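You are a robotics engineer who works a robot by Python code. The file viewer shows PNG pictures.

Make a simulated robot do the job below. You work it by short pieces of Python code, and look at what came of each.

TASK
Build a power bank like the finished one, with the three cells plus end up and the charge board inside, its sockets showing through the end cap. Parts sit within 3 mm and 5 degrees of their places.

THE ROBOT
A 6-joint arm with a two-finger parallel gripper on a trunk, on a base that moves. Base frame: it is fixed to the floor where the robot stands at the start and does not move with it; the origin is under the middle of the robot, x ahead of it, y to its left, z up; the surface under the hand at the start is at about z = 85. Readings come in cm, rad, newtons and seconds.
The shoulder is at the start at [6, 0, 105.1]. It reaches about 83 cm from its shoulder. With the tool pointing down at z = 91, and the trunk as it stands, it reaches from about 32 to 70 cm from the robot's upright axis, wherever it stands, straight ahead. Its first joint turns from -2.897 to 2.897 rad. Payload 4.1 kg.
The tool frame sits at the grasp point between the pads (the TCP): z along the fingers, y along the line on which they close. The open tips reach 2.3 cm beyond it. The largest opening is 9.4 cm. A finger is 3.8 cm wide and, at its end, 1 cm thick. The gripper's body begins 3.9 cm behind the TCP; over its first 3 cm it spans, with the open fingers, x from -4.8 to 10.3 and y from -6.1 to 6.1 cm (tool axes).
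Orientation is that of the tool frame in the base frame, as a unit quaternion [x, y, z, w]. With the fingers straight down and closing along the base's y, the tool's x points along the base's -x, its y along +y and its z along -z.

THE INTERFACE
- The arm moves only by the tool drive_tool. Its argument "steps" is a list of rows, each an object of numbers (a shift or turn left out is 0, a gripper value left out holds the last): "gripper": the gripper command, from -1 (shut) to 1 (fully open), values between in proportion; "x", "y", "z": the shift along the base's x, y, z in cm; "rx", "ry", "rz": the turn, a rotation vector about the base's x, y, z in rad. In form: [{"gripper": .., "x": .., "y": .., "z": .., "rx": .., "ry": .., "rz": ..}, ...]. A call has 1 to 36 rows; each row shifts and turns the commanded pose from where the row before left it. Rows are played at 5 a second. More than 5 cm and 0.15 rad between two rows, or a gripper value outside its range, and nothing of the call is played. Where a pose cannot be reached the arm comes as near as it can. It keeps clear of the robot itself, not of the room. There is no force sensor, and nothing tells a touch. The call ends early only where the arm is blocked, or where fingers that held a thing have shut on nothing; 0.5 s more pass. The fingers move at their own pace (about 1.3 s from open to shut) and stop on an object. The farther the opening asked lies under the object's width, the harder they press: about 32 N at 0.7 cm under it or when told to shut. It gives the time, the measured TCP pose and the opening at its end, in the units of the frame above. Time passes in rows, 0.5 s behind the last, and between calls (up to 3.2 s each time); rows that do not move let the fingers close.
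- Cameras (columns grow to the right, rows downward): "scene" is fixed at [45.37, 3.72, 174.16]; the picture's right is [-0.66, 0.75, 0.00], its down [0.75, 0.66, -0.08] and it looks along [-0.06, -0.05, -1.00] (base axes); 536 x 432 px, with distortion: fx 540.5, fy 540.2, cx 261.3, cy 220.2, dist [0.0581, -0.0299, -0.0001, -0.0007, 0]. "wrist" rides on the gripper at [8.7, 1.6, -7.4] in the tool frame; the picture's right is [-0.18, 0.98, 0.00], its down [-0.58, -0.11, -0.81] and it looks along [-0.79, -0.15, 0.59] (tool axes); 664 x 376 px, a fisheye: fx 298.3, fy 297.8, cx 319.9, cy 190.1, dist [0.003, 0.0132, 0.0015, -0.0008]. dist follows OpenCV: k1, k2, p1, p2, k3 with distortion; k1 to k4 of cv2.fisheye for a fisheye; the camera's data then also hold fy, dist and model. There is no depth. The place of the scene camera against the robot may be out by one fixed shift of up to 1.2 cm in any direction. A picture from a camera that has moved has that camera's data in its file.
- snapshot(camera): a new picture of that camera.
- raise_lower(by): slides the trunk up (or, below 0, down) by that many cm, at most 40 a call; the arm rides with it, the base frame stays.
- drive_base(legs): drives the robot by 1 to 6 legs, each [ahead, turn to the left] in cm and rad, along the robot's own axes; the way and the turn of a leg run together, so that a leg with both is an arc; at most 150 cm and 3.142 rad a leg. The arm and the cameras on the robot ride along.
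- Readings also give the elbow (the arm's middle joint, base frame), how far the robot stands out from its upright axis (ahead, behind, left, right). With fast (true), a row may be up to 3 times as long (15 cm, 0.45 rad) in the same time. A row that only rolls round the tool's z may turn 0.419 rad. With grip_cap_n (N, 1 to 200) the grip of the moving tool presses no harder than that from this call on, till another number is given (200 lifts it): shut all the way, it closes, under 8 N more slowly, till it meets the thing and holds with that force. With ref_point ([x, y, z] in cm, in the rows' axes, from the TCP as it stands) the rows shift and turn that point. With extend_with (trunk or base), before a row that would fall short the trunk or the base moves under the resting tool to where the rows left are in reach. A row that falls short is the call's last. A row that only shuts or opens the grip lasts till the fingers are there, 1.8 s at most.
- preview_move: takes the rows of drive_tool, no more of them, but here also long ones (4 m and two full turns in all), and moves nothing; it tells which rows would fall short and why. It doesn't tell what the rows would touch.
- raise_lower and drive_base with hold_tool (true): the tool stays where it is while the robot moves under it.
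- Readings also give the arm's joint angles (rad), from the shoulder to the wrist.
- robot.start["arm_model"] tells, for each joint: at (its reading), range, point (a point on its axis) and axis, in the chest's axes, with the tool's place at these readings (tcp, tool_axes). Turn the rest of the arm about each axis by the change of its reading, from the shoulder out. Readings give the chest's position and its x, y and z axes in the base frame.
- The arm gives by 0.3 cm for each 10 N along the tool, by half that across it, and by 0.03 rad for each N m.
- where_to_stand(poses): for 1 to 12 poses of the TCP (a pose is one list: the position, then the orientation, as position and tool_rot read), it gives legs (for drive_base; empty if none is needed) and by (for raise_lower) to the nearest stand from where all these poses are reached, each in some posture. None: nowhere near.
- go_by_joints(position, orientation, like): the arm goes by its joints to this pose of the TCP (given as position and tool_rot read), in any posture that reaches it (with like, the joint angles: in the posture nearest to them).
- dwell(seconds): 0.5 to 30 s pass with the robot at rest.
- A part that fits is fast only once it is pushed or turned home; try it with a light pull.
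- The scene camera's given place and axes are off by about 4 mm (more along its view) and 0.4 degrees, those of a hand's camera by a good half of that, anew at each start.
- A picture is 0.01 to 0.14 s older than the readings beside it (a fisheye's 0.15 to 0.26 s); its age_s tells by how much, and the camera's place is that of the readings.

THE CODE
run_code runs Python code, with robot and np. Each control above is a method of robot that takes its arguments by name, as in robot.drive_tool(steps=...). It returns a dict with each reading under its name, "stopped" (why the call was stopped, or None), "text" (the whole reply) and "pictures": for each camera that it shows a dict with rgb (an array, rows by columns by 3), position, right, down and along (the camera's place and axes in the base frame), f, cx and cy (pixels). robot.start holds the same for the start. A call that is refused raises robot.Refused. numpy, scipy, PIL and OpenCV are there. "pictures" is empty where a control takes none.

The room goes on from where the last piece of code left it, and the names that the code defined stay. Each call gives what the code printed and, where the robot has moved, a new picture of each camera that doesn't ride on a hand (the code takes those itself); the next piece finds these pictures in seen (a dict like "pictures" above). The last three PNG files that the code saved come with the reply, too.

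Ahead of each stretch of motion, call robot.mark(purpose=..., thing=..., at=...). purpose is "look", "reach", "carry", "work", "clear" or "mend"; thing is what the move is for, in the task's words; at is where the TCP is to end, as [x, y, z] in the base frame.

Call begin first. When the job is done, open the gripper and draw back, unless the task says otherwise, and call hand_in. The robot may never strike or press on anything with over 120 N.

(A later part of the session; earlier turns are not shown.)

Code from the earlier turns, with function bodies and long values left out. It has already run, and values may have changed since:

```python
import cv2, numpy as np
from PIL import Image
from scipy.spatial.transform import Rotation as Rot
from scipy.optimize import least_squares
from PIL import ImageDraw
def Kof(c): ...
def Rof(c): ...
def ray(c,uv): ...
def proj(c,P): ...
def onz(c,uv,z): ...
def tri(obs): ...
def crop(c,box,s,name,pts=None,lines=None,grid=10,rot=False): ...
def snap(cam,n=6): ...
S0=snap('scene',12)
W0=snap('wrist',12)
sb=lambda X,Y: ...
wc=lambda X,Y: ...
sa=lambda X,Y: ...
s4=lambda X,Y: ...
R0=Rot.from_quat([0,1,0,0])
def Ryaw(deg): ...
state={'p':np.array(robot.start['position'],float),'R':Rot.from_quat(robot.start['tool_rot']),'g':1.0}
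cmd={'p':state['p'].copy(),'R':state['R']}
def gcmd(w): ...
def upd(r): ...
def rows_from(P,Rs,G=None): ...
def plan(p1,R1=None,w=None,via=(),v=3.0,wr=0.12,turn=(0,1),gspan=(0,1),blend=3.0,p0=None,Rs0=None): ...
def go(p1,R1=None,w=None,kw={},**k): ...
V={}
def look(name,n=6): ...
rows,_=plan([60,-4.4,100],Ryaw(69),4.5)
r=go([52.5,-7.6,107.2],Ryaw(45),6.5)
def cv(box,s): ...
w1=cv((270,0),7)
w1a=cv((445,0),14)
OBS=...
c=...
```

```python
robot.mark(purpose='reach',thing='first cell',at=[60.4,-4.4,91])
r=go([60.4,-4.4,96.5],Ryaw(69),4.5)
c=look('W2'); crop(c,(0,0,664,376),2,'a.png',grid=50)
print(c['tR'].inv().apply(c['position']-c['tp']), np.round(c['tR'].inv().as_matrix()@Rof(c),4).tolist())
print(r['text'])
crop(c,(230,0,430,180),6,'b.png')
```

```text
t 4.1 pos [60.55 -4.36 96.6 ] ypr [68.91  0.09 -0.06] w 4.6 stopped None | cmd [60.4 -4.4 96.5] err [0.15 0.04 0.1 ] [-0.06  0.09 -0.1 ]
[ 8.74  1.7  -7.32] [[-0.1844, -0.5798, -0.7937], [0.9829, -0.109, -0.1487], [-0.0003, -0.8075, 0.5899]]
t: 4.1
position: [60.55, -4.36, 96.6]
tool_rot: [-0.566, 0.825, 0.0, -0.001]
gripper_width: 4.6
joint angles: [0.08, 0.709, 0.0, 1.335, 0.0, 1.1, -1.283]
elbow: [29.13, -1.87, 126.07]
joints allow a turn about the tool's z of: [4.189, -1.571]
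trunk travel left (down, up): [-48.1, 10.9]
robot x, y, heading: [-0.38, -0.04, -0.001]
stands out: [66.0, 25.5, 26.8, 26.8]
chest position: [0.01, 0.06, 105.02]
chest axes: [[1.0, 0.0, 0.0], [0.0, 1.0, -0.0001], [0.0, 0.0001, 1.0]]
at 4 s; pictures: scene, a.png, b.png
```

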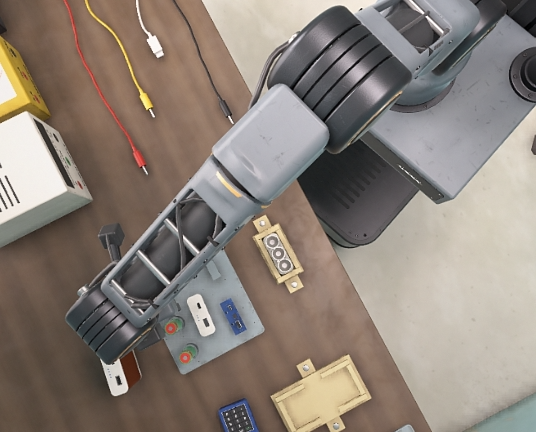

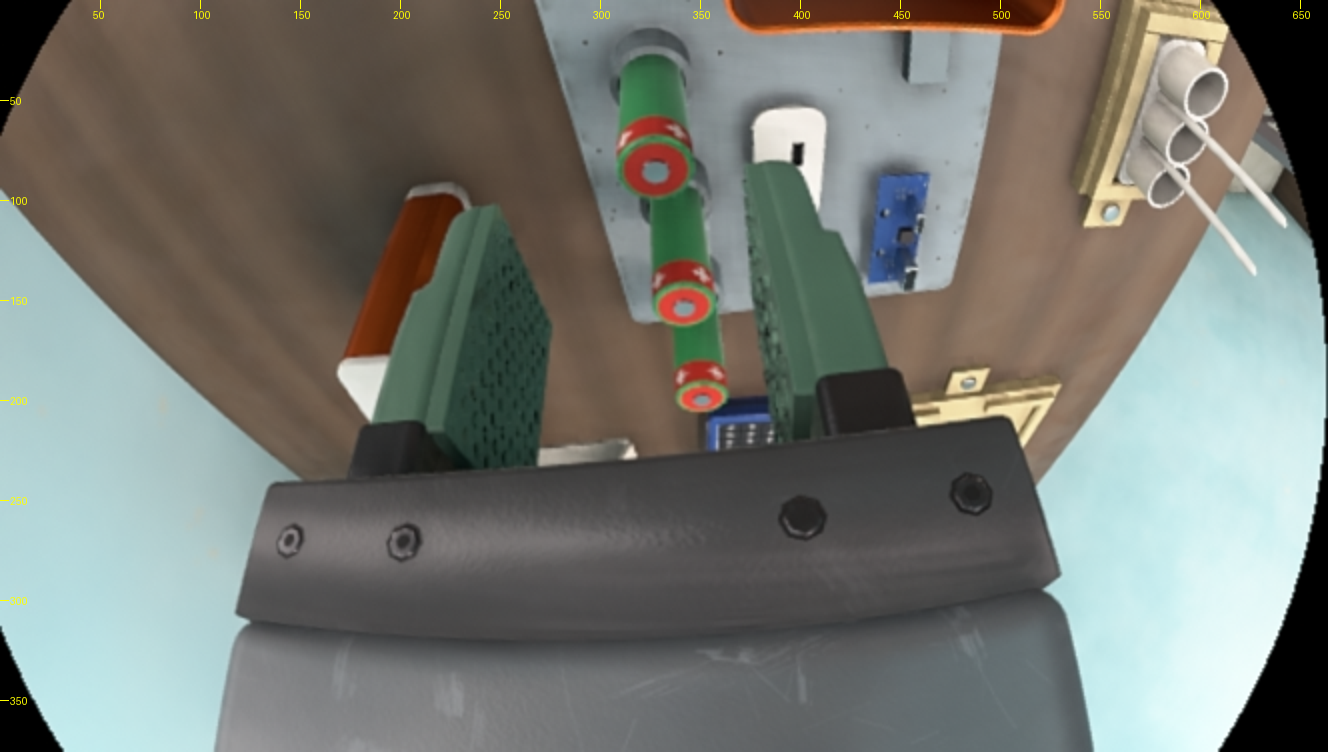

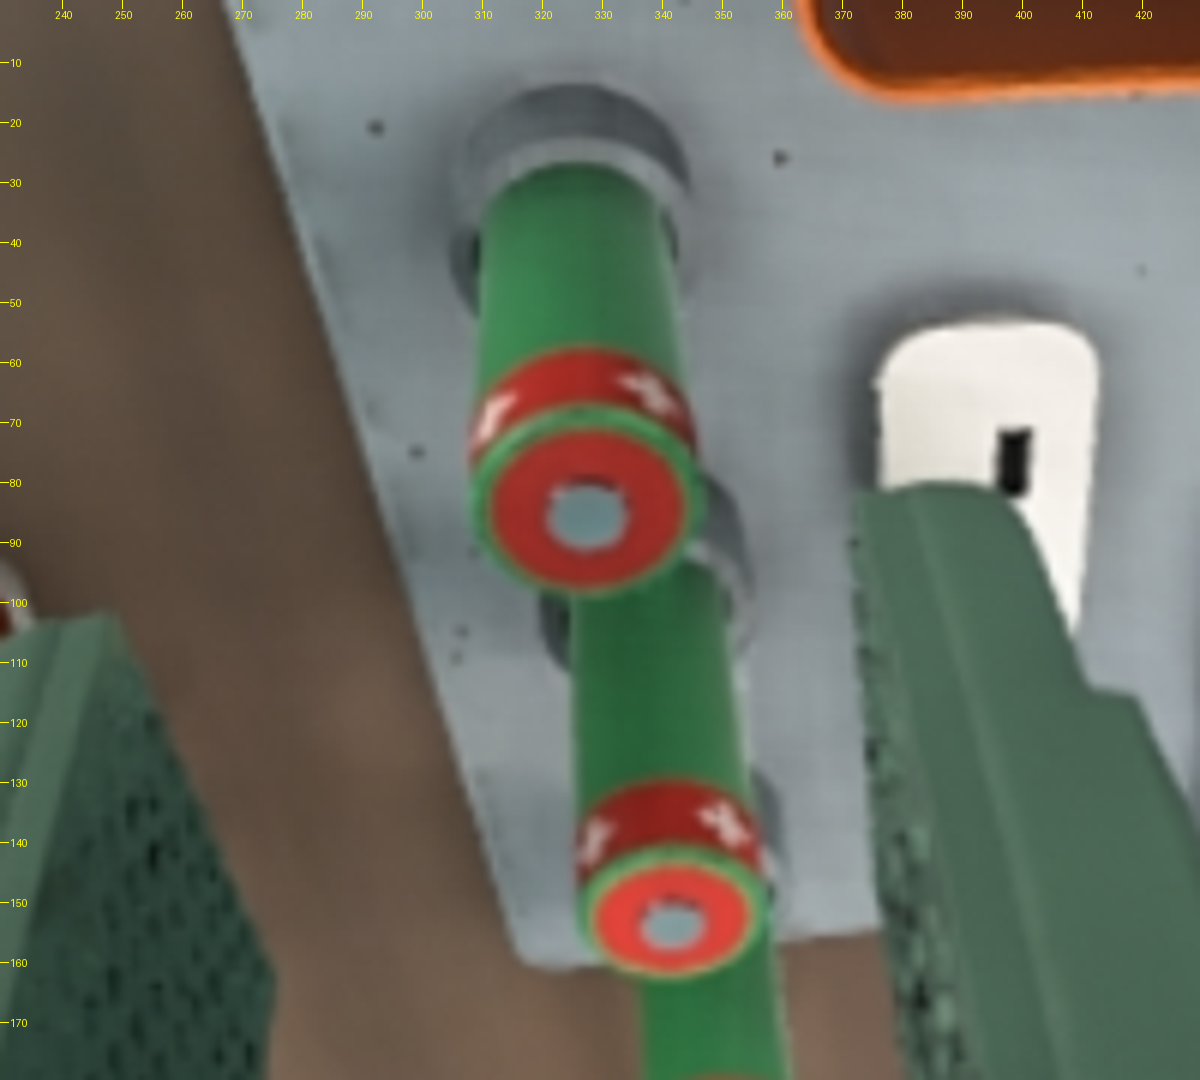

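```python
c=V['W2']
crop(c,(525,0,655,150),8,'a.png')
crop(c,(415,60,505,160),11,'b.png')
crop(c,(310,160,540,240),6,'c.png')
print(c['position'],c['tp'],c['cp'])
for n in('W0','W1','W2'):
    c=V[n]; print(c['cR'].inv().apply(c['position']-c['cp']), np.round(c['cR'].inv().as_matrix()@Rof(c),4).tolist())
```

```text
[ 55.83 -11.89 103.94] [60.55 -4.36 96.6 ] [60.4 -4.4 96.5]
[ 8.65  1.67 -7.42] [[-0.1835, -0.5815, -0.7926], [0.983, -0.1088, -0.1477], [-0.0003, -0.8062, 0.5916]]
[ 8.63  1.61 -7.55] [[-0.1846, -0.5832, -0.7911], [0.9828, -0.1097, -0.1485], [-0.0002, -0.8049, 0.5934]]
[ 8.63  1.58 -7.44] [[-0.186, -0.5809, -0.7924], [0.9826, -0.1109, -0.1493], [-0.0011, -0.8064, 0.5914]]
at 4 s; pictures: a.png, b.png, c.png
```

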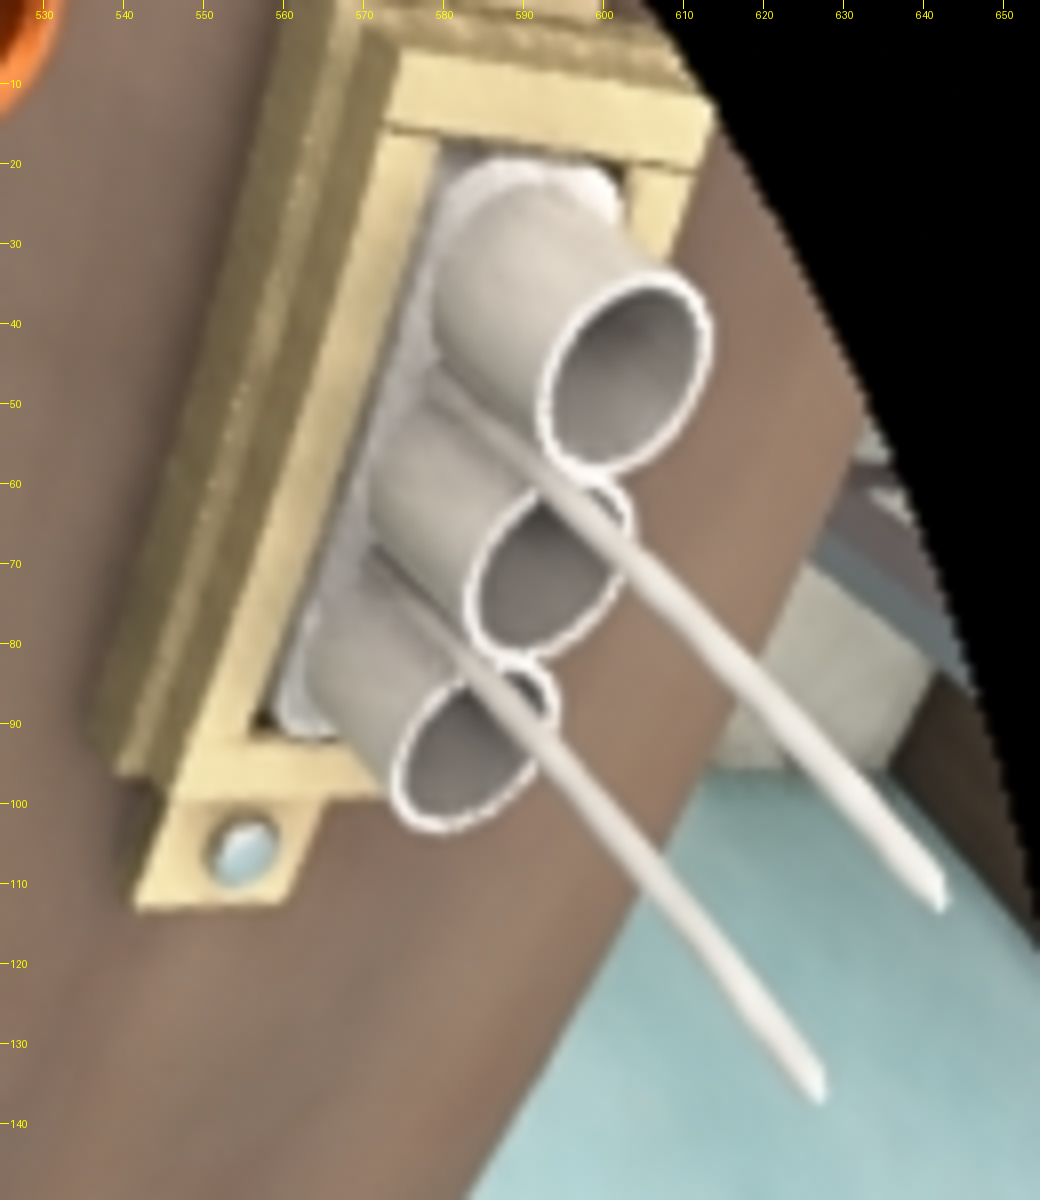

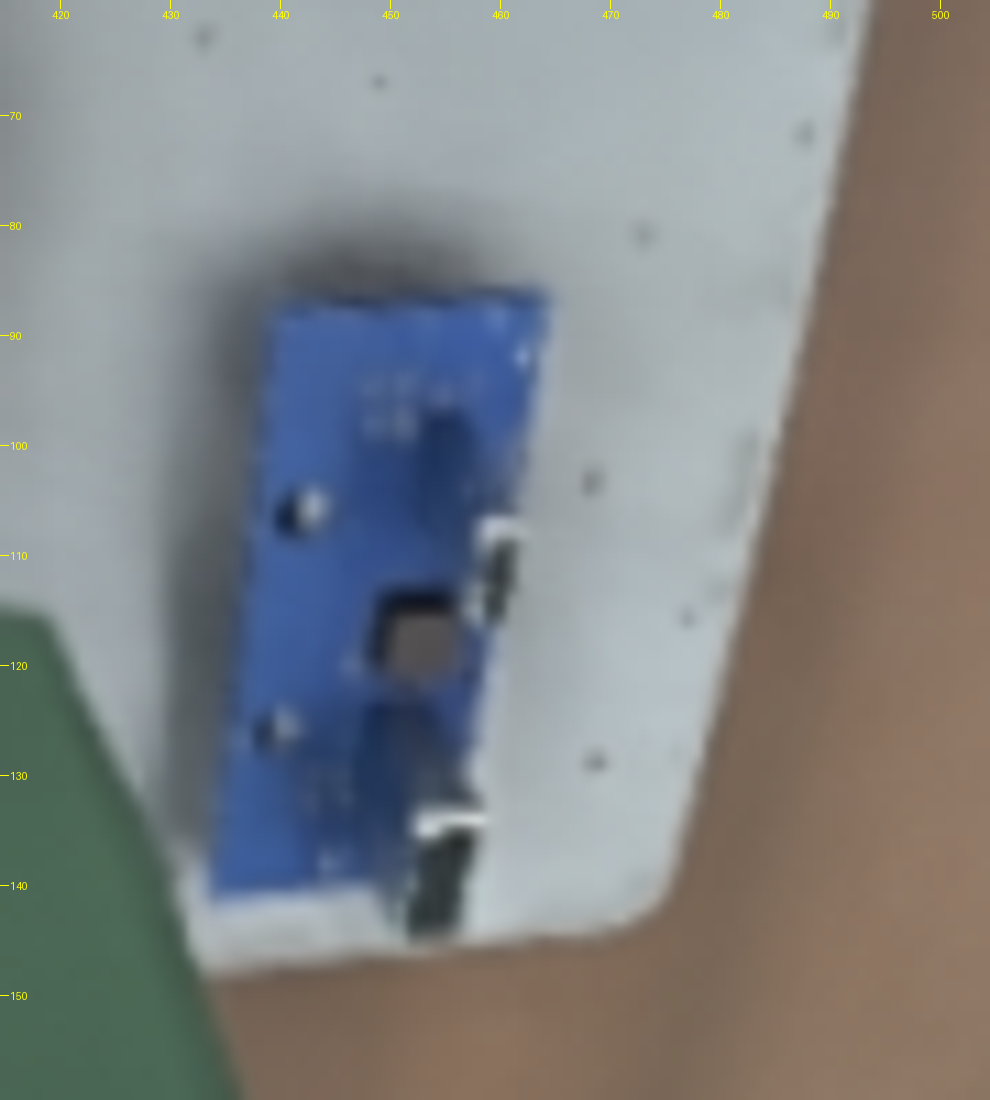

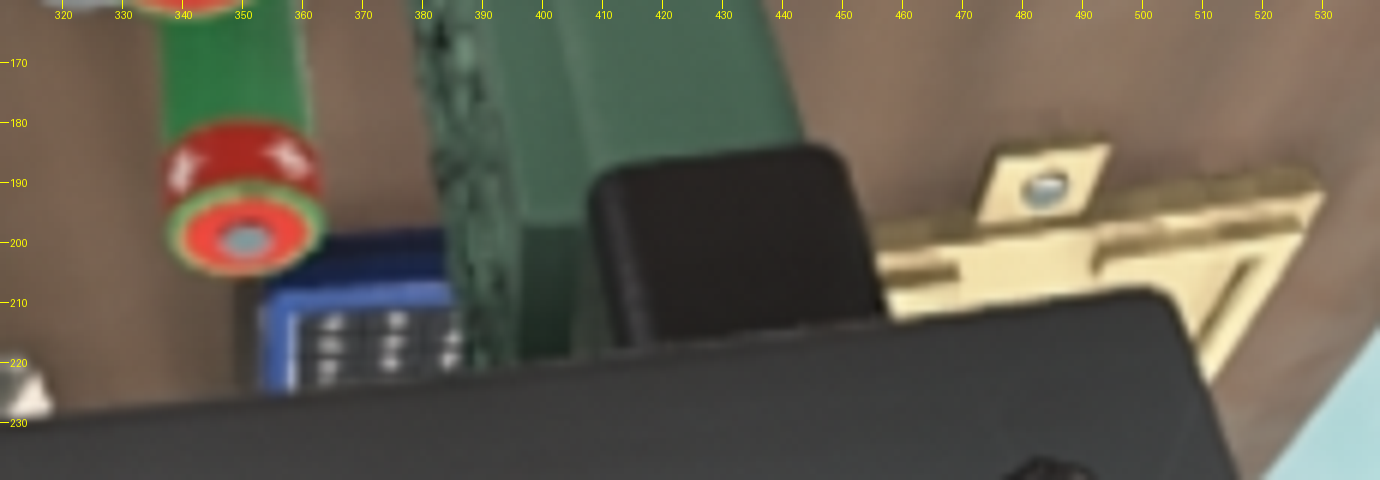

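```python
from scipy import ndimage as ndi
def gray(c): return c['rgb']@np.array([.299,.587,.114])
def blob(c,uv,r=3,sign=-1):
    g=gray(c); x,y=int(round(uv[0])),int(round(uv[1]))
    if y-r<0 or x-r<0: return None
    p=g[y-r:y+r+1,x-r:x+r+1]; Y,X=np.mgrid[y-r:y+r+1,x-r:x+r+1]
    if p.shape!=X.shape: return None
    f=lambda q:(q[0]+q[1]*(X-x)+q[2]*(Y-y)+sign*q[3]*np.exp(-((X-q[4])**2+(Y-q[5])**2)/(2*q[6]**2))-p).ravel()
    s=least_squares(f,[np.median(p),0,0,20,uv[0],uv[1],0.9]); return s.x[4:6],s.x[3],s.x[6],np.std(s.fun)
def specks(c,z,thr=3.0):
    g=gray(c); d=ndi.gaussian_filter(g,2.0)-ndi.gaussian_filter(g,0.7)
    m=(d==ndi.maximum_filter(d,5))&(d>thr)
    out=[]
    for y,x in zip(*np.nonzero(m)):
        if y<4 or x<4 or y>=g.shape[0]-4 or x>=g.shape[1]-4: continue
        P=onz(c,[(x,y)],z)[0]; u=.933*P[0]-.36*P[1]; v=.36*P[0]+.933*P[1]
        if not(44.5<u<60.5 and 8.5<v<30.5): continue
        pt=c['rgb'][y-3:y+4,x-3:x+4]; 
        if np.abs(pt[...,2]-pt[...,0]-10).max()>16: continue
        b=blob(c,(x,y))
        if b and b[1]>8 and b[3]<b[1]/7 and abs(b[2])<1.5: out.append((b[0],onz(c,[b[0]],z)[0],b[1]))
    return out
SP={n:specks(V[n],84.1) for n in('S0','W0','W1','W2')}
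for n in SP:
    print(n); 
    for s in sorted(SP[n],key=lambda s:s[1][1]): print('  ',s[0],s[1][:2],round(s[2]))
crop(S0,(262,345,382,432),9,'a.png'); crop(V['W1'],(455,100,540,180),10,'b.png'); crop(V['W0'],(510,0,600,95),10,'c.png')
```

```text
S0
   [148.17 274.69] [59.32 -8.91] 37
   [169.99 278.31] [57.39 -5.81] 31
   [175.73 290.19] [58.21 -3.79] 27
   [187.46 277.59] [55.4  -3.72] 810
   [196.02 276.49] [54.34 -2.78] 30
   [177.5  316.39] [61.18 -0.7 ] 989
   [202.53 288.99] [55.15 -0.6 ] 23
   [224.61 279.  ] [51.52  1.04] 40
   [182.82 335.97] [62.95  2.08] 23
   [242.51 307.46] [53.05  6.36] 442
   [198.25 361.03] [64.27  6.67] 37
   [254.24 322.38] [53.59  9.42] 535
W0
   [361.88  12.55] [47.96 -7.66] 31
   [434.09  93.37] [63.79  3.5 ] 31
   [456.69  35.3 ] [52.73  6.59] 15
W1
   [271.27   9.88] [ 56.66 -10.8 ] 20
   [268.25  17.94] [ 57.63 -10.62] 18
   [360.33  46.32] [54.99 -0.52] 22
   [392.99  31.07] [51.3   1.09] 29
   [417.75  65.98] [52.73  6.49] 33
   [430.48  71.46] [52.23  8.29] 225
W2
   [292.23  20.84] [61.44 -6.33] 54
   [359.52  25.92] [57.73 -3.61] 66
   [299.02  74.94] [63.57 -2.35] 40
   [419.81  44.64] [54.46 -0.26] 22
   [306.58 104.79] [64.7   0.41] 28
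   [305.65 109.23] [65.03  0.76] 26
   [471.66  44.94] [50.65  1.44] 30
   [433.09  62.88] [54.04  1.7 ] 24
   [371.85  90.19] [59.41  1.83] 34
   [449.03  67.01] [52.95  2.62] 23
   [487.71  71.67] [49.86  4.45] 29
   [473.08  80.83] [51.32  4.82] 21
   [468.34 103.37] [52.24  7.05] 37
   [476.95 115.65] [51.72  8.89] 27
   [468.69 128.8 ] [52.82 10.19] 48
at 4 s; pictures: a.png, b.png, c.png
```

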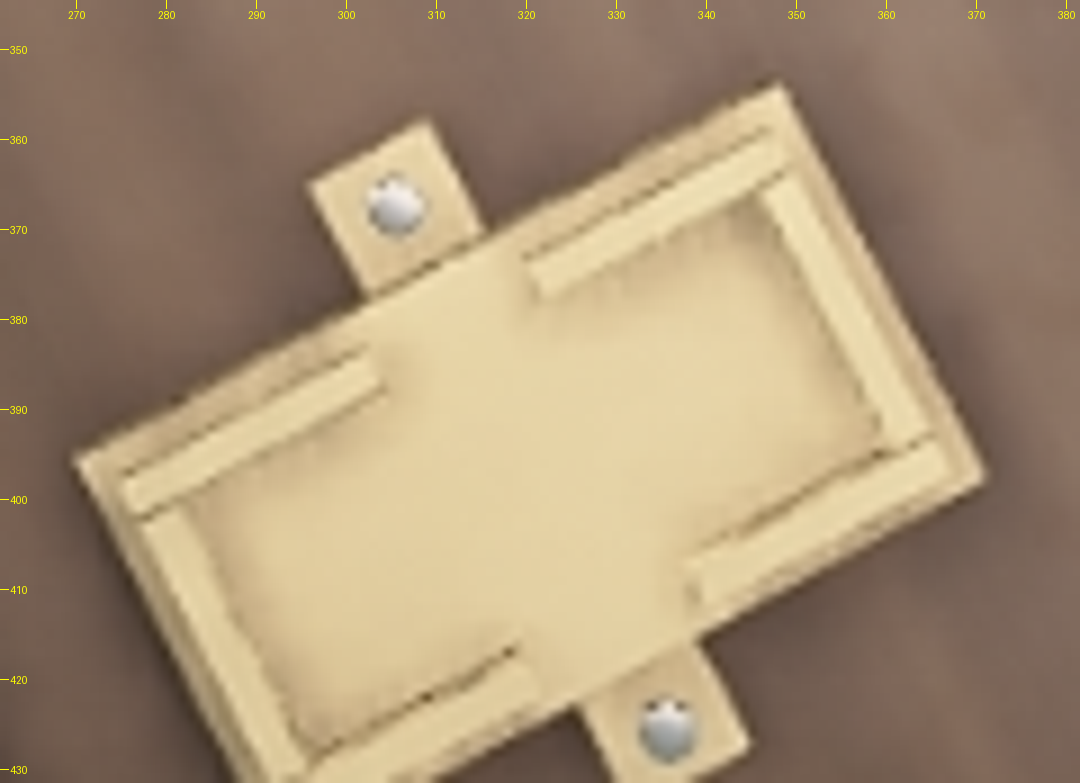

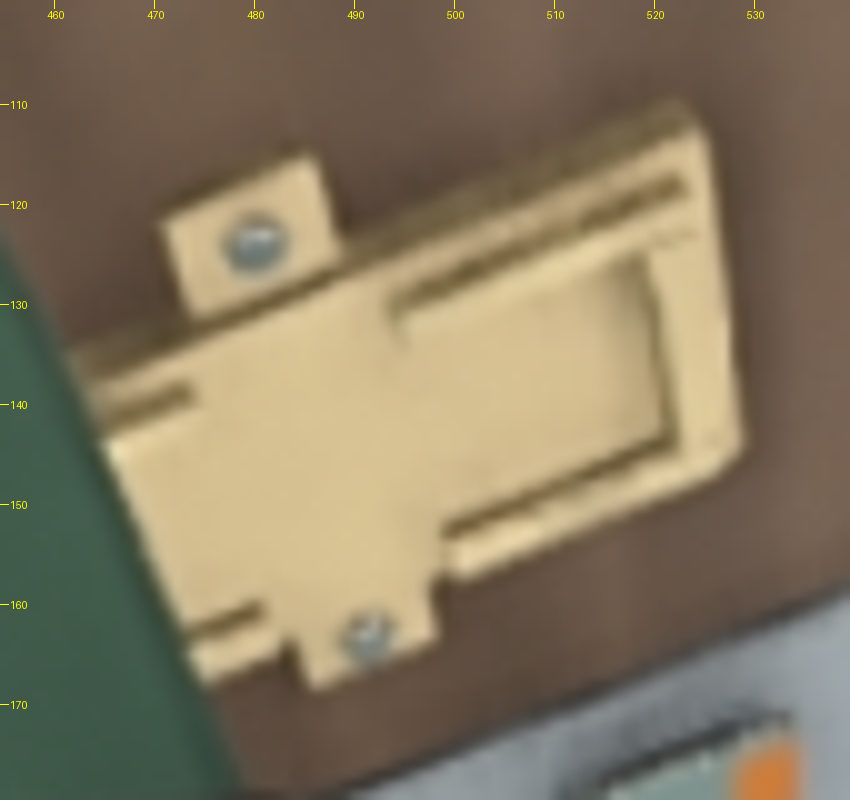

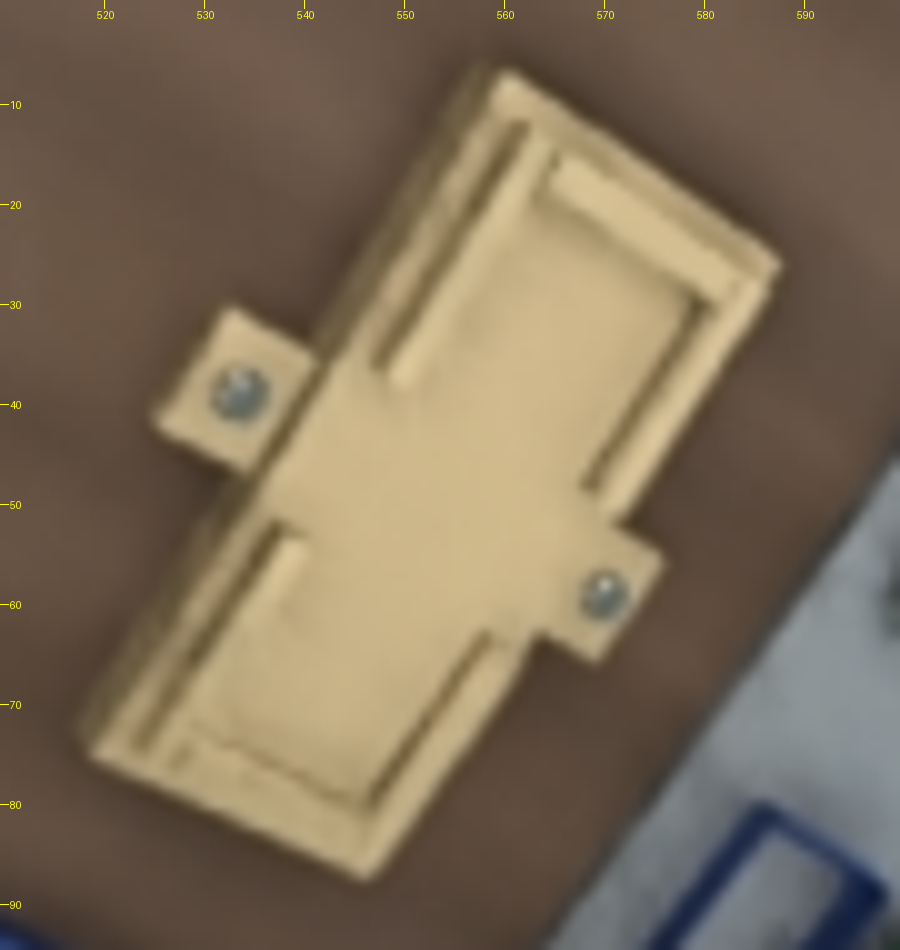

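```python
w2=cv((230,0),6); w2a=cv((525,0),8); w2b=cv((415,60),11); w2c=cv((310,160),6)
sp=cv((262,345),9); w1p=cv((455,100),10); w0p=cv((510,0),10); sbd=cv((205,285),16)
def B(n,uv): return tuple(blob(V[n],uv)[0])
OBS={
'cell1':{'S0':sb(147,521),'W0':wc(402,628),'W1':w1(217,676),'W2':w2(587,517)},
'cell2':{'S0':sb(248,724),'W0':wc(580,665),'W1':w1(421,890),'W2':w2(672,926)},
'cell3':{'S0':sb(351,930),'W1':w1(590,1074),'W2':w2c(247,239)},
'capC':{'S0':sb(447,565),'W0':wc(557,388),'W1':w1(613,495),'W2':w2(1013,463)},
'capA':{'S0':sb(497,682),'W0':wc(652,421),'W1':w1(694,626)},
'sp1':{'S0':sb(447,31),'W0':(361.88,12.55)},
'sp2':{'S0':(224.61,279.),'W1':(392.99,31.07),'W2':(471.66,44.94)},
'sp3':{'S0':(242.51,307.46),'W0':(456.69,35.3),'W1':(417.75,65.98),'W2':(468.34,103.37)},
'sp4':{'S0':(148.17,274.69),'W1':w1(30,271)},
'sp5':{'S0':(175.73,290.19),'W1':B('W1',w1(352,370)),'W2':(359.52,25.92)},
'sp6':{'S0':sb(745,437),'W1':B('W1',w1(1027,290)),'W2':(487.71,71.67)},
'sp7':{'S0':(202.53,288.99),'W1':(360.33,46.32),'W2':(419.81,44.64)},
'sp8':{'S0':(254.1,322.2),'W2':(468.69,128.8)},
'sp9':{'S0':sb(165,669),'W2':(299.02,74.94)},
'sp10':{'W1':B('W1',w1(100,453)),'W2':(292.23,20.84)},
'screw2':{'S0':sa(598,874),'W1':w1a(631,553),'W2':w2a(245,851)},
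'earA':{'S0':sa(557,975),'W1':w1a(531,704),'W2':w2a(134,912)},
'earB':{'S0':sa(706,897),'W1':w1a(775,594),'W2':w2a(285,903)},
'ps1':{'S0':sp(395,205),'W0':w0p(240,394),'W1':w1p(255,244),'W2':w2c(1045,190)},
'ps2':{'S0':sp(668,729),'W0':w0p(604,595),'W1':w1p(368,637)},
'pe1':{'S0':sp(305,184),'W0':w0p(151,423),'W1':w1p(160,223),'W2':w2c(997,157)},
'pe2':{'S0':sp(428,118),'W0':w0p(230,304),'W1':w1p(313,154),'W2':w2c(1112,144)},
'pc1':{'S0':sp(781,81),'W0':w0p(506,68),'W1':w1p(704,127),'W2':w2c(1326,191)},
'b1':{'S0':sbd(411,203),'W0':wc(677,233),'W1':w1(931,407),'W2':w2b(553,294)},
'b2':{'S0':sbd(236,296),'W0':wc(647,299),'W1':w1(821,465),'W2':w2b(276,313)},
'b4':{'S0':sbd(489,808),'W0':wc(834,363),'W2':w2b(208,900)},
'ind':{'S0':sbd(477,495),'W0':wc(765,292),'W2':w2b(420,648)},
'post1':{'W1':w1a(878,322),'W2':w2a(945,908)},
'post2':{'W1':w1a(950,620),'W2':w2a(823,1100)},
'well1':{'S0':sa(356,403),'W2':w2a(625,377)},
'well2':{'S0':sa(424,534),'W1':w1a(574,70),'W2':w2a(549,566)},
'well3':{'S0':sa(494,665),'W1':w1a(658,325),'W2':w2a(475,742)},
}
def adj(c,dp,dr,frame=None):
    # shift and turn in the camera's own axes
    R=Rof(c); c2=dict(c); c2['position']=c['position']+R@dp; R2=R@Rot.from_rotvec(dr).as_matrix()
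    c2['right'],c2['down'],c2['along']=R2.T; return c2
def BA(OBS,verbose=True,sp_=0.04,sr_=0.0012):
    names=sorted({n for o in OBS.values() for n in o if n[0]=='W'}); keys=list(OBS)
    P0=np.array([tri([(V[n],np.array(uv)) for n,uv in OBS[k].items()])[0] for k in keys])
    idx={n:[i for i,k in enumerate(keys) if n in OBS[k]] for n in names+['S0']}
    uvs={n:np.array([OBS[keys[i]][n] for i in idx[n]]) for n in idx}
    spi=[i for i,k in enumerate(keys) if k.startswith('sp')]; ci=[i for i,k in enumerate(keys) if k.startswith('cell')]; wi=[i for i,k in enumerate(keys) if k.startswith('well')]
    def cams(x):
        C={'S0':adj(V['S0'],x[0:3],x[3:6])}
        for j,n in enumerate(names): C[n]=adj(V[n],x[6:9]+x[12+6*j:15+6*j],x[9:12]+x[15+6*j:18+6*j])
        return C
    nc=12+6*len(names)
    sig=np.r_[[.8]*3,[.006]*3,[.2]*3,[.004]*3,np.tile([sp_]*3+[sr_]*3,len(names))]
    def f(x):
        C=cams(x); P=x[nc:].reshape(-1,3); r=[x[:nc]/sig]
        for n in idx: r.append(((proj(C[n],P[idx[n]])-uvs[n])/0.25).ravel())
        r.append((P[spi,2]-P[spi,2].mean())/0.01); r.append((P[ci,2]-P[ci,2].mean())/0.01); r.append((P[wi,2]-P[wi,2].mean())/0.01)
        return np.concatenate(r)
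    s=least_squares(f,np.r_[np.zeros(nc),P0.ravel()],loss='soft_l1',f_scale=2,x_scale='jac')
    C=cams(s.x); P=s.x[nc:].reshape(-1,3); sd=np.sqrt(np.diag(np.linalg.inv(s.jac.T@s.jac)))
    if verbose:
        print('cost',s.cost,len(s.fun)-len(s.x))
        print('scene',s.x[:3],np.degrees(s.x[3:6]),'mount',s.x[6:9],np.degrees(s.x[9:12]),'sd',sd[6:9],np.degrees(sd[9:12]))
        for j,n in enumerate(names): print(n,s.x[12+6*j:15+6*j],np.degrees(s.x[15+6*j:18+6*j]))
        for i,k in enumerate(keys): print(k,P[i],sd[nc+3*i:nc+3*i+3],{n:np.round(proj(C[n],P[i])[0]-OBS[k][n],1).tolist() for n in OBS[k]})
    return C,dict(zip(keys,P)),s.x
C,PT,xb=BA(OBS)
```

```text
cost 3742.561955202643 116
scene [-0.42 -0.27  1.1 ] [-0.04  0.13 -0.14] mount [0.09 0.2  0.17] [-0.44 -0.11  0.33] sd [0.12 0.2  0.16] [0.12 0.17 0.17]
W0 [0.   0.01 0.03] [-0.06  0.   -0.03]
W1 [ 0.01 -0.01 -0.12] [ 0.06 -0.17  0.44]
W2 [-0.01  0.01  0.06] [-0.03  0.13 -0.09]
cell1 [59.73 -4.7  92.39] [0.11 0.1  0.25] {'S0': [-0.0, 0.0], 'W0': [0.1, -0.1], 'W1': [0.0, -0.0], 'W2': [-0.0, -0.0]}
cell2 [61.43 -0.26 92.39] [0.11 0.11 0.25] {'S0': [0.0, -0.0], 'W0': [-0.0, -0.1], 'W1': [-0.0, 0.3], 'W2': [0.0, -0.1]}
cell3 [63.12  4.19 92.38] [0.12 0.11 0.25] {'S0': [0.0, -0.2], 'W1': [-0.0, 0.2], 'W2': [-0.0, 0.0]}
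capC [57.01  0.47 86.65] [0.1  0.1  0.26] {'S0': [0.0, -0.0], 'W0': [-0.1, -0.1], 'W1': [-0.1, -0.0], 'W2': [0.0, 0.1]}
capA [58.17  3.07 86.74] [0.11 0.11 0.27] {'S0': [0.1, -0.0], 'W0': [0.0, -0.0], 'W1': [-0.1, 0.0]}
sp1 [48.04 -7.74 85.94] [0.1  0.1  0.26] {'S0': [-0.0, -0.2], 'W0': [0.1, 0.1]}
sp2 [51.24  0.78 85.94] [0.09 0.1  0.26] {'S0': [-0.0, -0.1], 'W1': [-0.1, -0.0], 'W2': [0.0, 0.1]}
sp3 [52.69  5.94 85.94] [0.09 0.1  0.26] {'S0': [0.1, -0.2], 'W0': [-0.0, -0.0], 'W1': [-0.1, 0.2], 'W2': [0.0, -0.0]}
sp4 [58.81 -8.8  85.94] [0.11 0.11 0.26] {'S0': [0.0, 0.1], 'W1': [-0.0, -0.1]}
sp5 [57.71 -3.87 85.94] [0.1  0.1  0.26] {'S0': [0.0, -0.1], 'W1': [-0.0, -0.3], 'W2': [-0.1, 0.2]}
sp6 [50.55  3.54 85.94] [0.09 0.1  0.26] {'S0': [-0.7, 0.1], 'W1': [286.3, -175.5], 'W2': [-0.4, 0.1]}
sp7 [54.72 -0.79 85.94] [0.1  0.1  0.26] {'S0': [0.1, -0.2], 'W1': [-0.1, 0.0], 'W2': [-0.0, 0.1]}
sp8 [53.23  8.86 85.94] [0.1  0.11 0.26] {'S0': [-0.1, -0.0], 'W2': [0.0, 0.1]}
sp9 [63.04 -2.73 85.94] [0.12 0.11 0.26] {'S0': [0.2, 0.1], 'W2': [-0.1, -0.1]}
sp10 [61.07 -6.36 85.94] [0.11 0.11 0.26] {'W1': [-0.1, -0.2], 'W2': [0.0, 0.1]}
screw2 [44.51  9.62 86.22] [0.09 0.11 0.26] {'S0': [-0.0, 0.1], 'W1': [0.0, 0.2], 'W2': [0.1, -0.2]}
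earA [45.97 10.14 86.1 ] [0.09 0.11 0.27] {'S0': [0.0, -0.0], 'W1': [-0.0, -0.2], 'W2': [-0.1, 0.2]}
earB [43.75 11.03 86.  ] [0.09 0.11 0.27] {'S0': [-0.2, 0.2], 'W1': [0.1, -0.2], 'W2': [0.0, 0.0]}
ps1 [53.08 19.55 86.22] [0.11 0.13 0.27] {'S0': [0.0, 0.1], 'W0': [-0.1, -0.1], 'W1': [-0.2, 0.2], 'W2': [0.2, -0.1]}
ps2 [56.59 28.83 86.28] [0.14 0.17 0.28] {'S0': [-0.0, -0.1], 'W0': [0.2, -0.2], 'W1': [-0.2, 0.1]}
pe1 [53.86 18.18 86.  ] [0.11 0.13 0.27] {'S0': [0.1, -0.0], 'W0': [0.3, 0.3], 'W1': [-0.5, -0.1], 'W2': [0.2, -0.1]}
pe2 [51.58 19.05 86.03] [0.11 0.13 0.27] {'S0': [0.1, 0.1], 'W0': [-0.3, -0.1], 'W1': [-0.1, 0.3], 'W2': [0.1, -0.1]}
pc1 [46.99 23.16 86.4 ] [0.11 0.14 0.27] {'S0': [0.0, 0.1], 'W0': [-0.0, -0.1], 'W1': [-0.2, 0.2], 'W2': [0.2, -0.1]}
b1 [52.75  3.39 86.74] [0.09 0.1  0.26] {'S0': [-0.1, 0.0], 'W0': [-0.1, 0.2], 'W1': [0.4, 0.0], 'W2': [-0.1, -0.1]}
b2 [54.6   2.72 86.71] [0.1  0.1  0.26] {'S0': [-0.1, 0.2], 'W0': [-0.1, 0.3], 'W1': [0.2, -0.1], 'W2': [0.0, -0.1]}
b4 [56.61  7.91 86.74] [0.1  0.11 0.26] {'S0': [0.1, 0.0], 'W0': [-0.5, -0.3], 'W2': [-0.0, 0.2]}
ind [54.42  5.79 87.03] [0.1  0.1  0.26] {'S0': [-0.0, 0.1], 'W0': [0.3, 0.5], 'W2': [0.1, -0.3]}
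post1 [42.7   3.29 94.37] [0.09 0.1  0.25] {'W1': [0.0, 0.1], 'W2': [0.0, -0.0]}
post2 [43.46  5.22 94.39] [0.09 0.1  0.25] {'W1': [-0.0, -0.2], 'W2': [-0.0, 0.1]}
well1 [41.8   2.51 88.67] [0.09 0.1  0.26] {'S0': [0.1, 0.1], 'W2': [-0.0, -0.1]}
well2 [42.54  4.41 88.67] [0.09 0.1  0.26] {'S0': [-0.1, -0.1], 'W1': [0.1, 0.2], 'W2': [0.0, -0.1]}
well3 [43.28  6.38 88.67] [0.09 0.1  0.26] {'S0': [-0.1, -0.1], 'W1': [0.0, -0.1], 'W2': [-0.1, 0.2]}
at 4 s; pictures: none, as the robot has not moved
```

```python
OBS['sp6']['W1']=w1(1027,290)
C,PT,xb=BA(OBS)
def toolcam(x):
    # mean nominal mount, corrected
    ps=[];Rs=[]
    for n,c in V.items():
        if n[0]=='W':
            ps.append(c['tR'].inv().apply(c['position']-c['tp'])); Rs.append(c['tR'].inv().as_matrix()@Rof(c))
    c=dict(V['W0']); c['position']=np.mean(ps,0); c['right'],c['down'],c['along']=Rot.from_matrix(np.array(Rs)).mean().as_matrix().T
    return adj(c,x[6:9],x[9:12])
TC=toolcam(xb); print(TC['position'])
for n,fn in(('W2','a.png'),('W0','b.png')):
    w=V[n]['w']; L=[]
    for T in (TC,toolcam(xb*0)):
        l=[]
        for s in(-1,1): l+=[[1.9,s*w/2,z] for z in np.linspace(-2,2.3,8)[::-s]]
        L.append(proj(T,l))
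    L.append(proj(TC,[[1.9,-w/2,2.3],[0,-w/2,2.3],[-1.9,-w/2,2.3],[-1.9,-w/2,0]]))
    crop(V[n],(130,60,530,250),4,fn,lines=L,grid=20)
```

```text
cost 53.354345377270846 116
scene [-0.48 -0.28  1.08] [-0.05  0.18 -0.14] mount [0.09 0.2  0.18] [-0.42 -0.1   0.35] sd [0.12 0.2  0.16] [0.12 0.17 0.17]
W0 [0.   0.01 0.03] [-0.06  0.   -0.04]
W1 [ 0.01 -0.01 -0.11] [ 0.06 -0.16  0.45]
W2 [-0.01  0.01  0.06] [-0.03  0.12 -0.08]
cell1 [59.73 -4.69 92.37] [0.1  0.1  0.25] {'S0': [-0.1, 0.0], 'W0': [0.1, -0.1], 'W1': [0.0, -0.0], 'W2': [-0.0, -0.0]}
cell2 [61.44 -0.25 92.37] [0.11 0.11 0.25] {'S0': [0.0, -0.0], 'W0': [-0.0, -0.1], 'W1': [0.0, 0.3], 'W2': [0.0, -0.1]}
cell3 [63.13  4.21 92.37] [0.11 0.11 0.25] {'S0': [0.0, -0.1], 'W1': [0.0, 0.2], 'W2': [0.0, -0.0]}
capC [57.01  0.49 86.63] [0.1  0.1  0.26] {'S0': [0.0, -0.0], 'W0': [-0.1, -0.1], 'W1': [-0.1, -0.0], 'W2': [-0.0, 0.1]}
capA [58.18  3.08 86.73] [0.11 0.11 0.27] {'S0': [0.0, -0.0], 'W0': [0.0, -0.0], 'W1': [-0.1, 0.0]}
sp1 [48.04 -7.72 85.91] [0.1  0.1  0.26] {'S0': [-0.0, -0.2], 'W0': [0.1, 0.1]}
sp2 [51.23  0.8  85.91] [0.09 0.09 0.26] {'S0': [-0.0, -0.1], 'W1': [-0.0, -0.1], 'W2': [-0.0, 0.1]}
sp3 [52.69  5.96 85.91] [0.09 0.1  0.26] {'S0': [0.1, -0.1], 'W0': [0.0, -0.1], 'W1': [-0.0, 0.1], 'W2': [-0.0, -0.0]}
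sp4 [58.82 -8.79 85.91] [0.11 0.11 0.26] {'S0': [0.0, 0.1], 'W1': [-0.0, -0.1]}
sp5 [57.71 -3.86 85.91] [0.1  0.1  0.26] {'S0': [0.0, -0.1], 'W1': [-0.0, -0.4], 'W2': [-0.1, 0.2]}
sp6 [50.5   3.58 85.91] [0.09 0.1  0.26] {'S0': [-0.4, -0.0], 'W1': [0.2, -0.0], 'W2': [0.0, 0.1]}
sp7 [54.72 -0.78 85.91] [0.1  0.1  0.26] {'S0': [0.2, -0.2], 'W1': [-0.1, -0.0], 'W2': [-0.0, 0.1]}
sp8 [53.23  8.88 85.91] [0.1  0.1  0.26] {'S0': [-0.0, -0.0], 'W2': [0.0, 0.0]}
sp9 [63.04 -2.72 85.91] [0.11 0.11 0.26] {'S0': [0.2, 0.1], 'W2': [-0.1, -0.1]}
sp10 [61.08 -6.35 85.91] [0.11 0.11 0.26] {'W1': [-0.1, -0.2], 'W2': [0.0, 0.1]}
screw2 [44.51  9.64 86.22] [0.09 0.11 0.27] {'S0': [-0.1, 0.1], 'W1': [0.1, 0.1], 'W2': [0.1, -0.2]}
earA [45.97 10.15 86.1 ] [0.09 0.11 0.27] {'S0': [0.0, -0.1], 'W1': [-0.0, -0.2], 'W2': [-0.1, 0.2]}
earB [43.74 11.05 86.  ] [0.09 0.11 0.27] {'S0': [-0.2, 0.2], 'W1': [0.2, -0.2], 'W2': [-0.0, 0.0]}
ps1 [53.09 19.57 86.21] [0.11 0.13 0.27] {'S0': [0.0, 0.1], 'W0': [-0.1, -0.1], 'W1': [-0.2, 0.2], 'W2': [0.2, -0.1]}
ps2 [56.59 28.85 86.27] [0.14 0.16 0.28] {'S0': [-0.0, -0.1], 'W0': [0.2, -0.2], 'W1': [-0.2, 0.1]}
pe1 [53.86 18.2  85.99] [0.11 0.13 0.27] {'S0': [0.1, 0.0], 'W0': [0.3, 0.3], 'W1': [-0.5, -0.1], 'W2': [0.2, -0.1]}
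pe2 [51.58 19.07 86.02] [0.11 0.13 0.27] {'S0': [0.1, 0.1], 'W0': [-0.3, -0.1], 'W1': [-0.0, 0.3], 'W2': [0.1, -0.1]}
pc1 [46.99 23.19 86.4 ] [0.11 0.14 0.27] {'S0': [0.0, 0.1], 'W0': [-0.0, -0.1], 'W1': [-0.2, 0.2], 'W2': [0.2, -0.0]}
b1 [52.75  3.4  86.73] [0.09 0.1  0.26] {'S0': [-0.1, 0.0], 'W0': [-0.1, 0.2], 'W1': [0.5, 0.0], 'W2': [-0.1, -0.1]}
b2 [54.6   2.73 86.69] [0.09 0.1  0.26] {'S0': [-0.1, 0.2], 'W0': [-0.1, 0.3], 'W1': [0.2, -0.2], 'W2': [0.0, -0.1]}
b4 [56.62  7.93 86.73] [0.1  0.11 0.26] {'S0': [0.1, 0.0], 'W0': [-0.5, -0.3], 'W2': [-0.0, 0.2]}
ind [54.42  5.8  87.02] [0.1  0.1  0.26] {'S0': [-0.0, 0.1], 'W0': [0.3, 0.5], 'W2': [0.1, -0.3]}
post1 [42.71  3.29 94.38] [0.09 0.1  0.25] {'W1': [0.0, 0.1], 'W2': [0.0, -0.1]}
post2 [43.47  5.23 94.39] [0.09 0.1  0.25] {'W1': [-0.0, -0.2], 'W2': [-0.0, 0.1]}
well1 [41.79  2.52 88.68] [0.09 0.1  0.26] {'S0': [0.1, 0.1], 'W2': [-0.0, -0.1]}
well2 [42.54  4.43 88.67] [0.09 0.1  0.26] {'S0': [-0.1, -0.1], 'W1': [0.1, 0.1], 'W2': [-0.0, -0.0]}
well3 [43.28  6.39 88.67] [0.09 0.1  0.26] {'S0': [-0.1, -0.1], 'W1': [0.0, -0.2], 'W2': [-0.1, 0.2]}
[ 8.39  1.69 -7.44]
at 4 s; pictures: a.png, b.png
```

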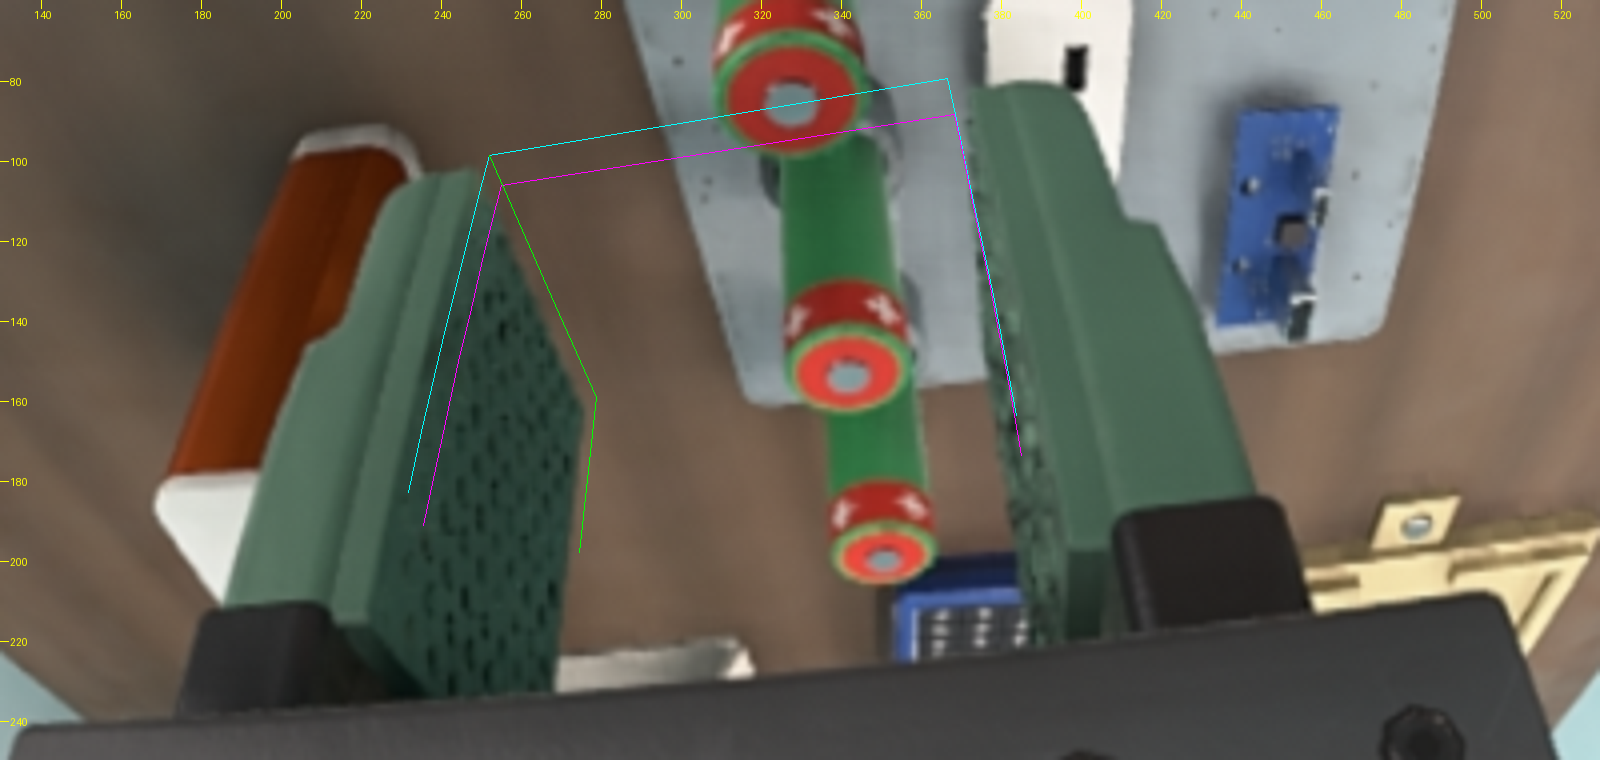

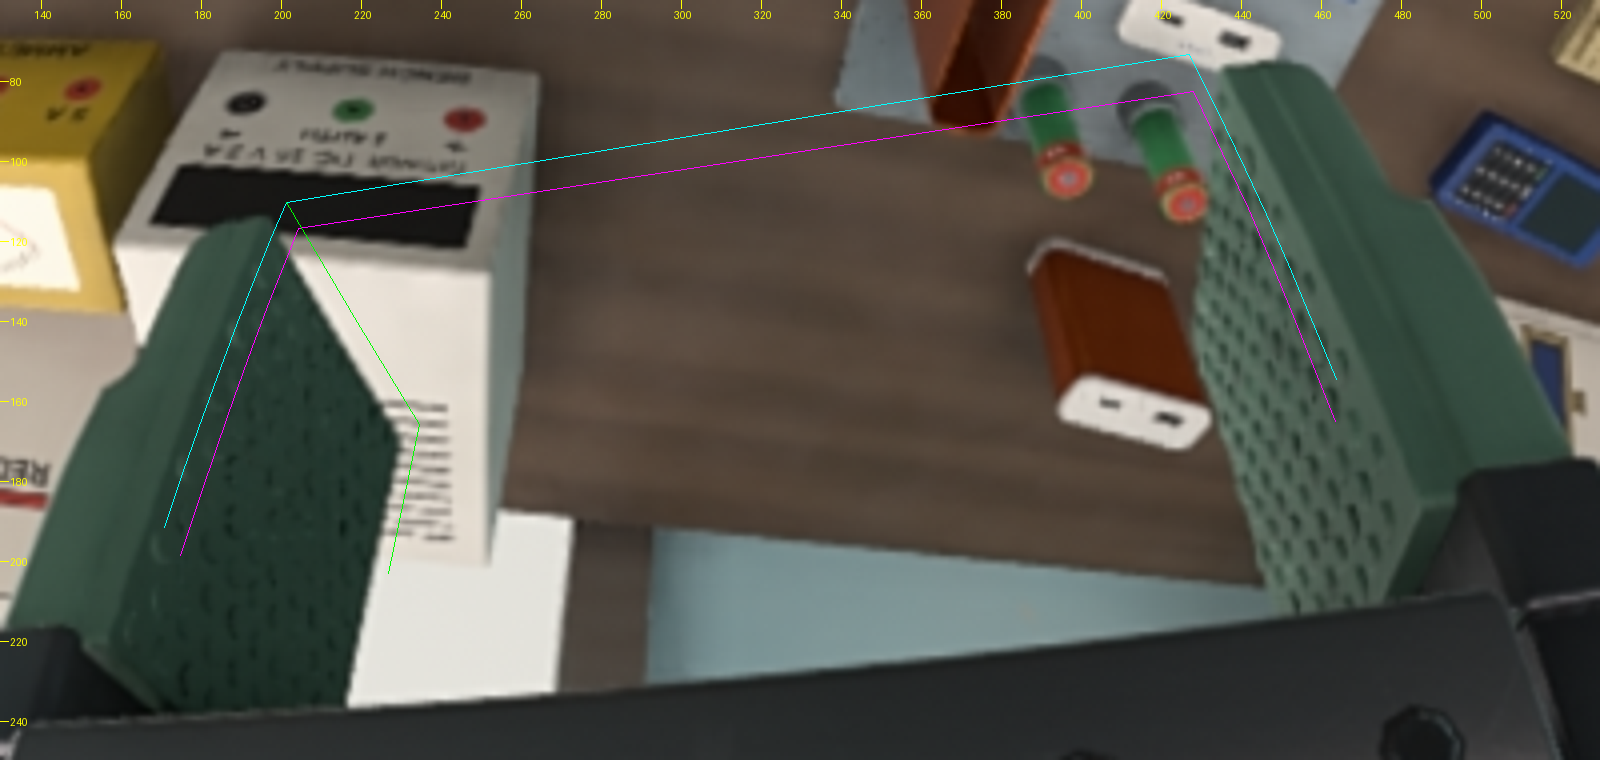

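```python
def montage(items,name,r=12,s=14,cols=4):
    W=2*r*s; n=len(items); out=Image.new('RGB',(cols*W,((n+cols-1)//cols)*W))
    for i,it in enumerate(items):
        c,uv=it[0],it[1]; x,y=int(round(uv[0])),int(round(uv[1]))
        a=np.array(Image.fromarray(np.clip(c['rgb'],0,255).astype(np.uint8)).crop((x-r,y-r,x+r,y+r))).astype(float)
        lo,hi=a.min(),a.max(); a=((a-lo)/(hi-lo+1e-6))**0.75*255
        im=Image.fromarray(a.astype(np.uint8)).resize((W,W),Image.BICUBIC); d=ImageDraw.Draw(im)
        X=(uv[0]-x+r+.5)*s-.5; Y=(uv[1]-y+r+.5)*s-.5
        d.line([X-6,Y,X+6,Y],fill=(255,0,255)); d.line([X,Y-6,X,Y+6],fill=(255,0,255)); d.text((3,3),(it[2] if len(it)>2 else '')+' %.1f,%.1f'%tuple(uv),fill=(255,255,0))
        out.paste(im,((i%cols)*W,(i//cols)*W))
    out.save(name)
FO={'W0':{'Ln':(197.5,113.7),'Lf':(229.7,168.5),'Rn':(433.7,76.5),'Rf':(427.5,140)},
    'W1':{'Ln':(226.5,106.7),'Lf':(255.5,165),'Rn':(398.5,78),'Rf':(398,143)},
    'W2':{'Ln':(248.7,101.3),'Lf':(275.6,162),'Rn':(371.7,81.2),'Rf':(374.5,146)}}
montage([(V[n],uv,n+k) for n in FO for k,uv in FO[n].items()],'a.png')
```

```text
at 4 s; pictures: a.png
```

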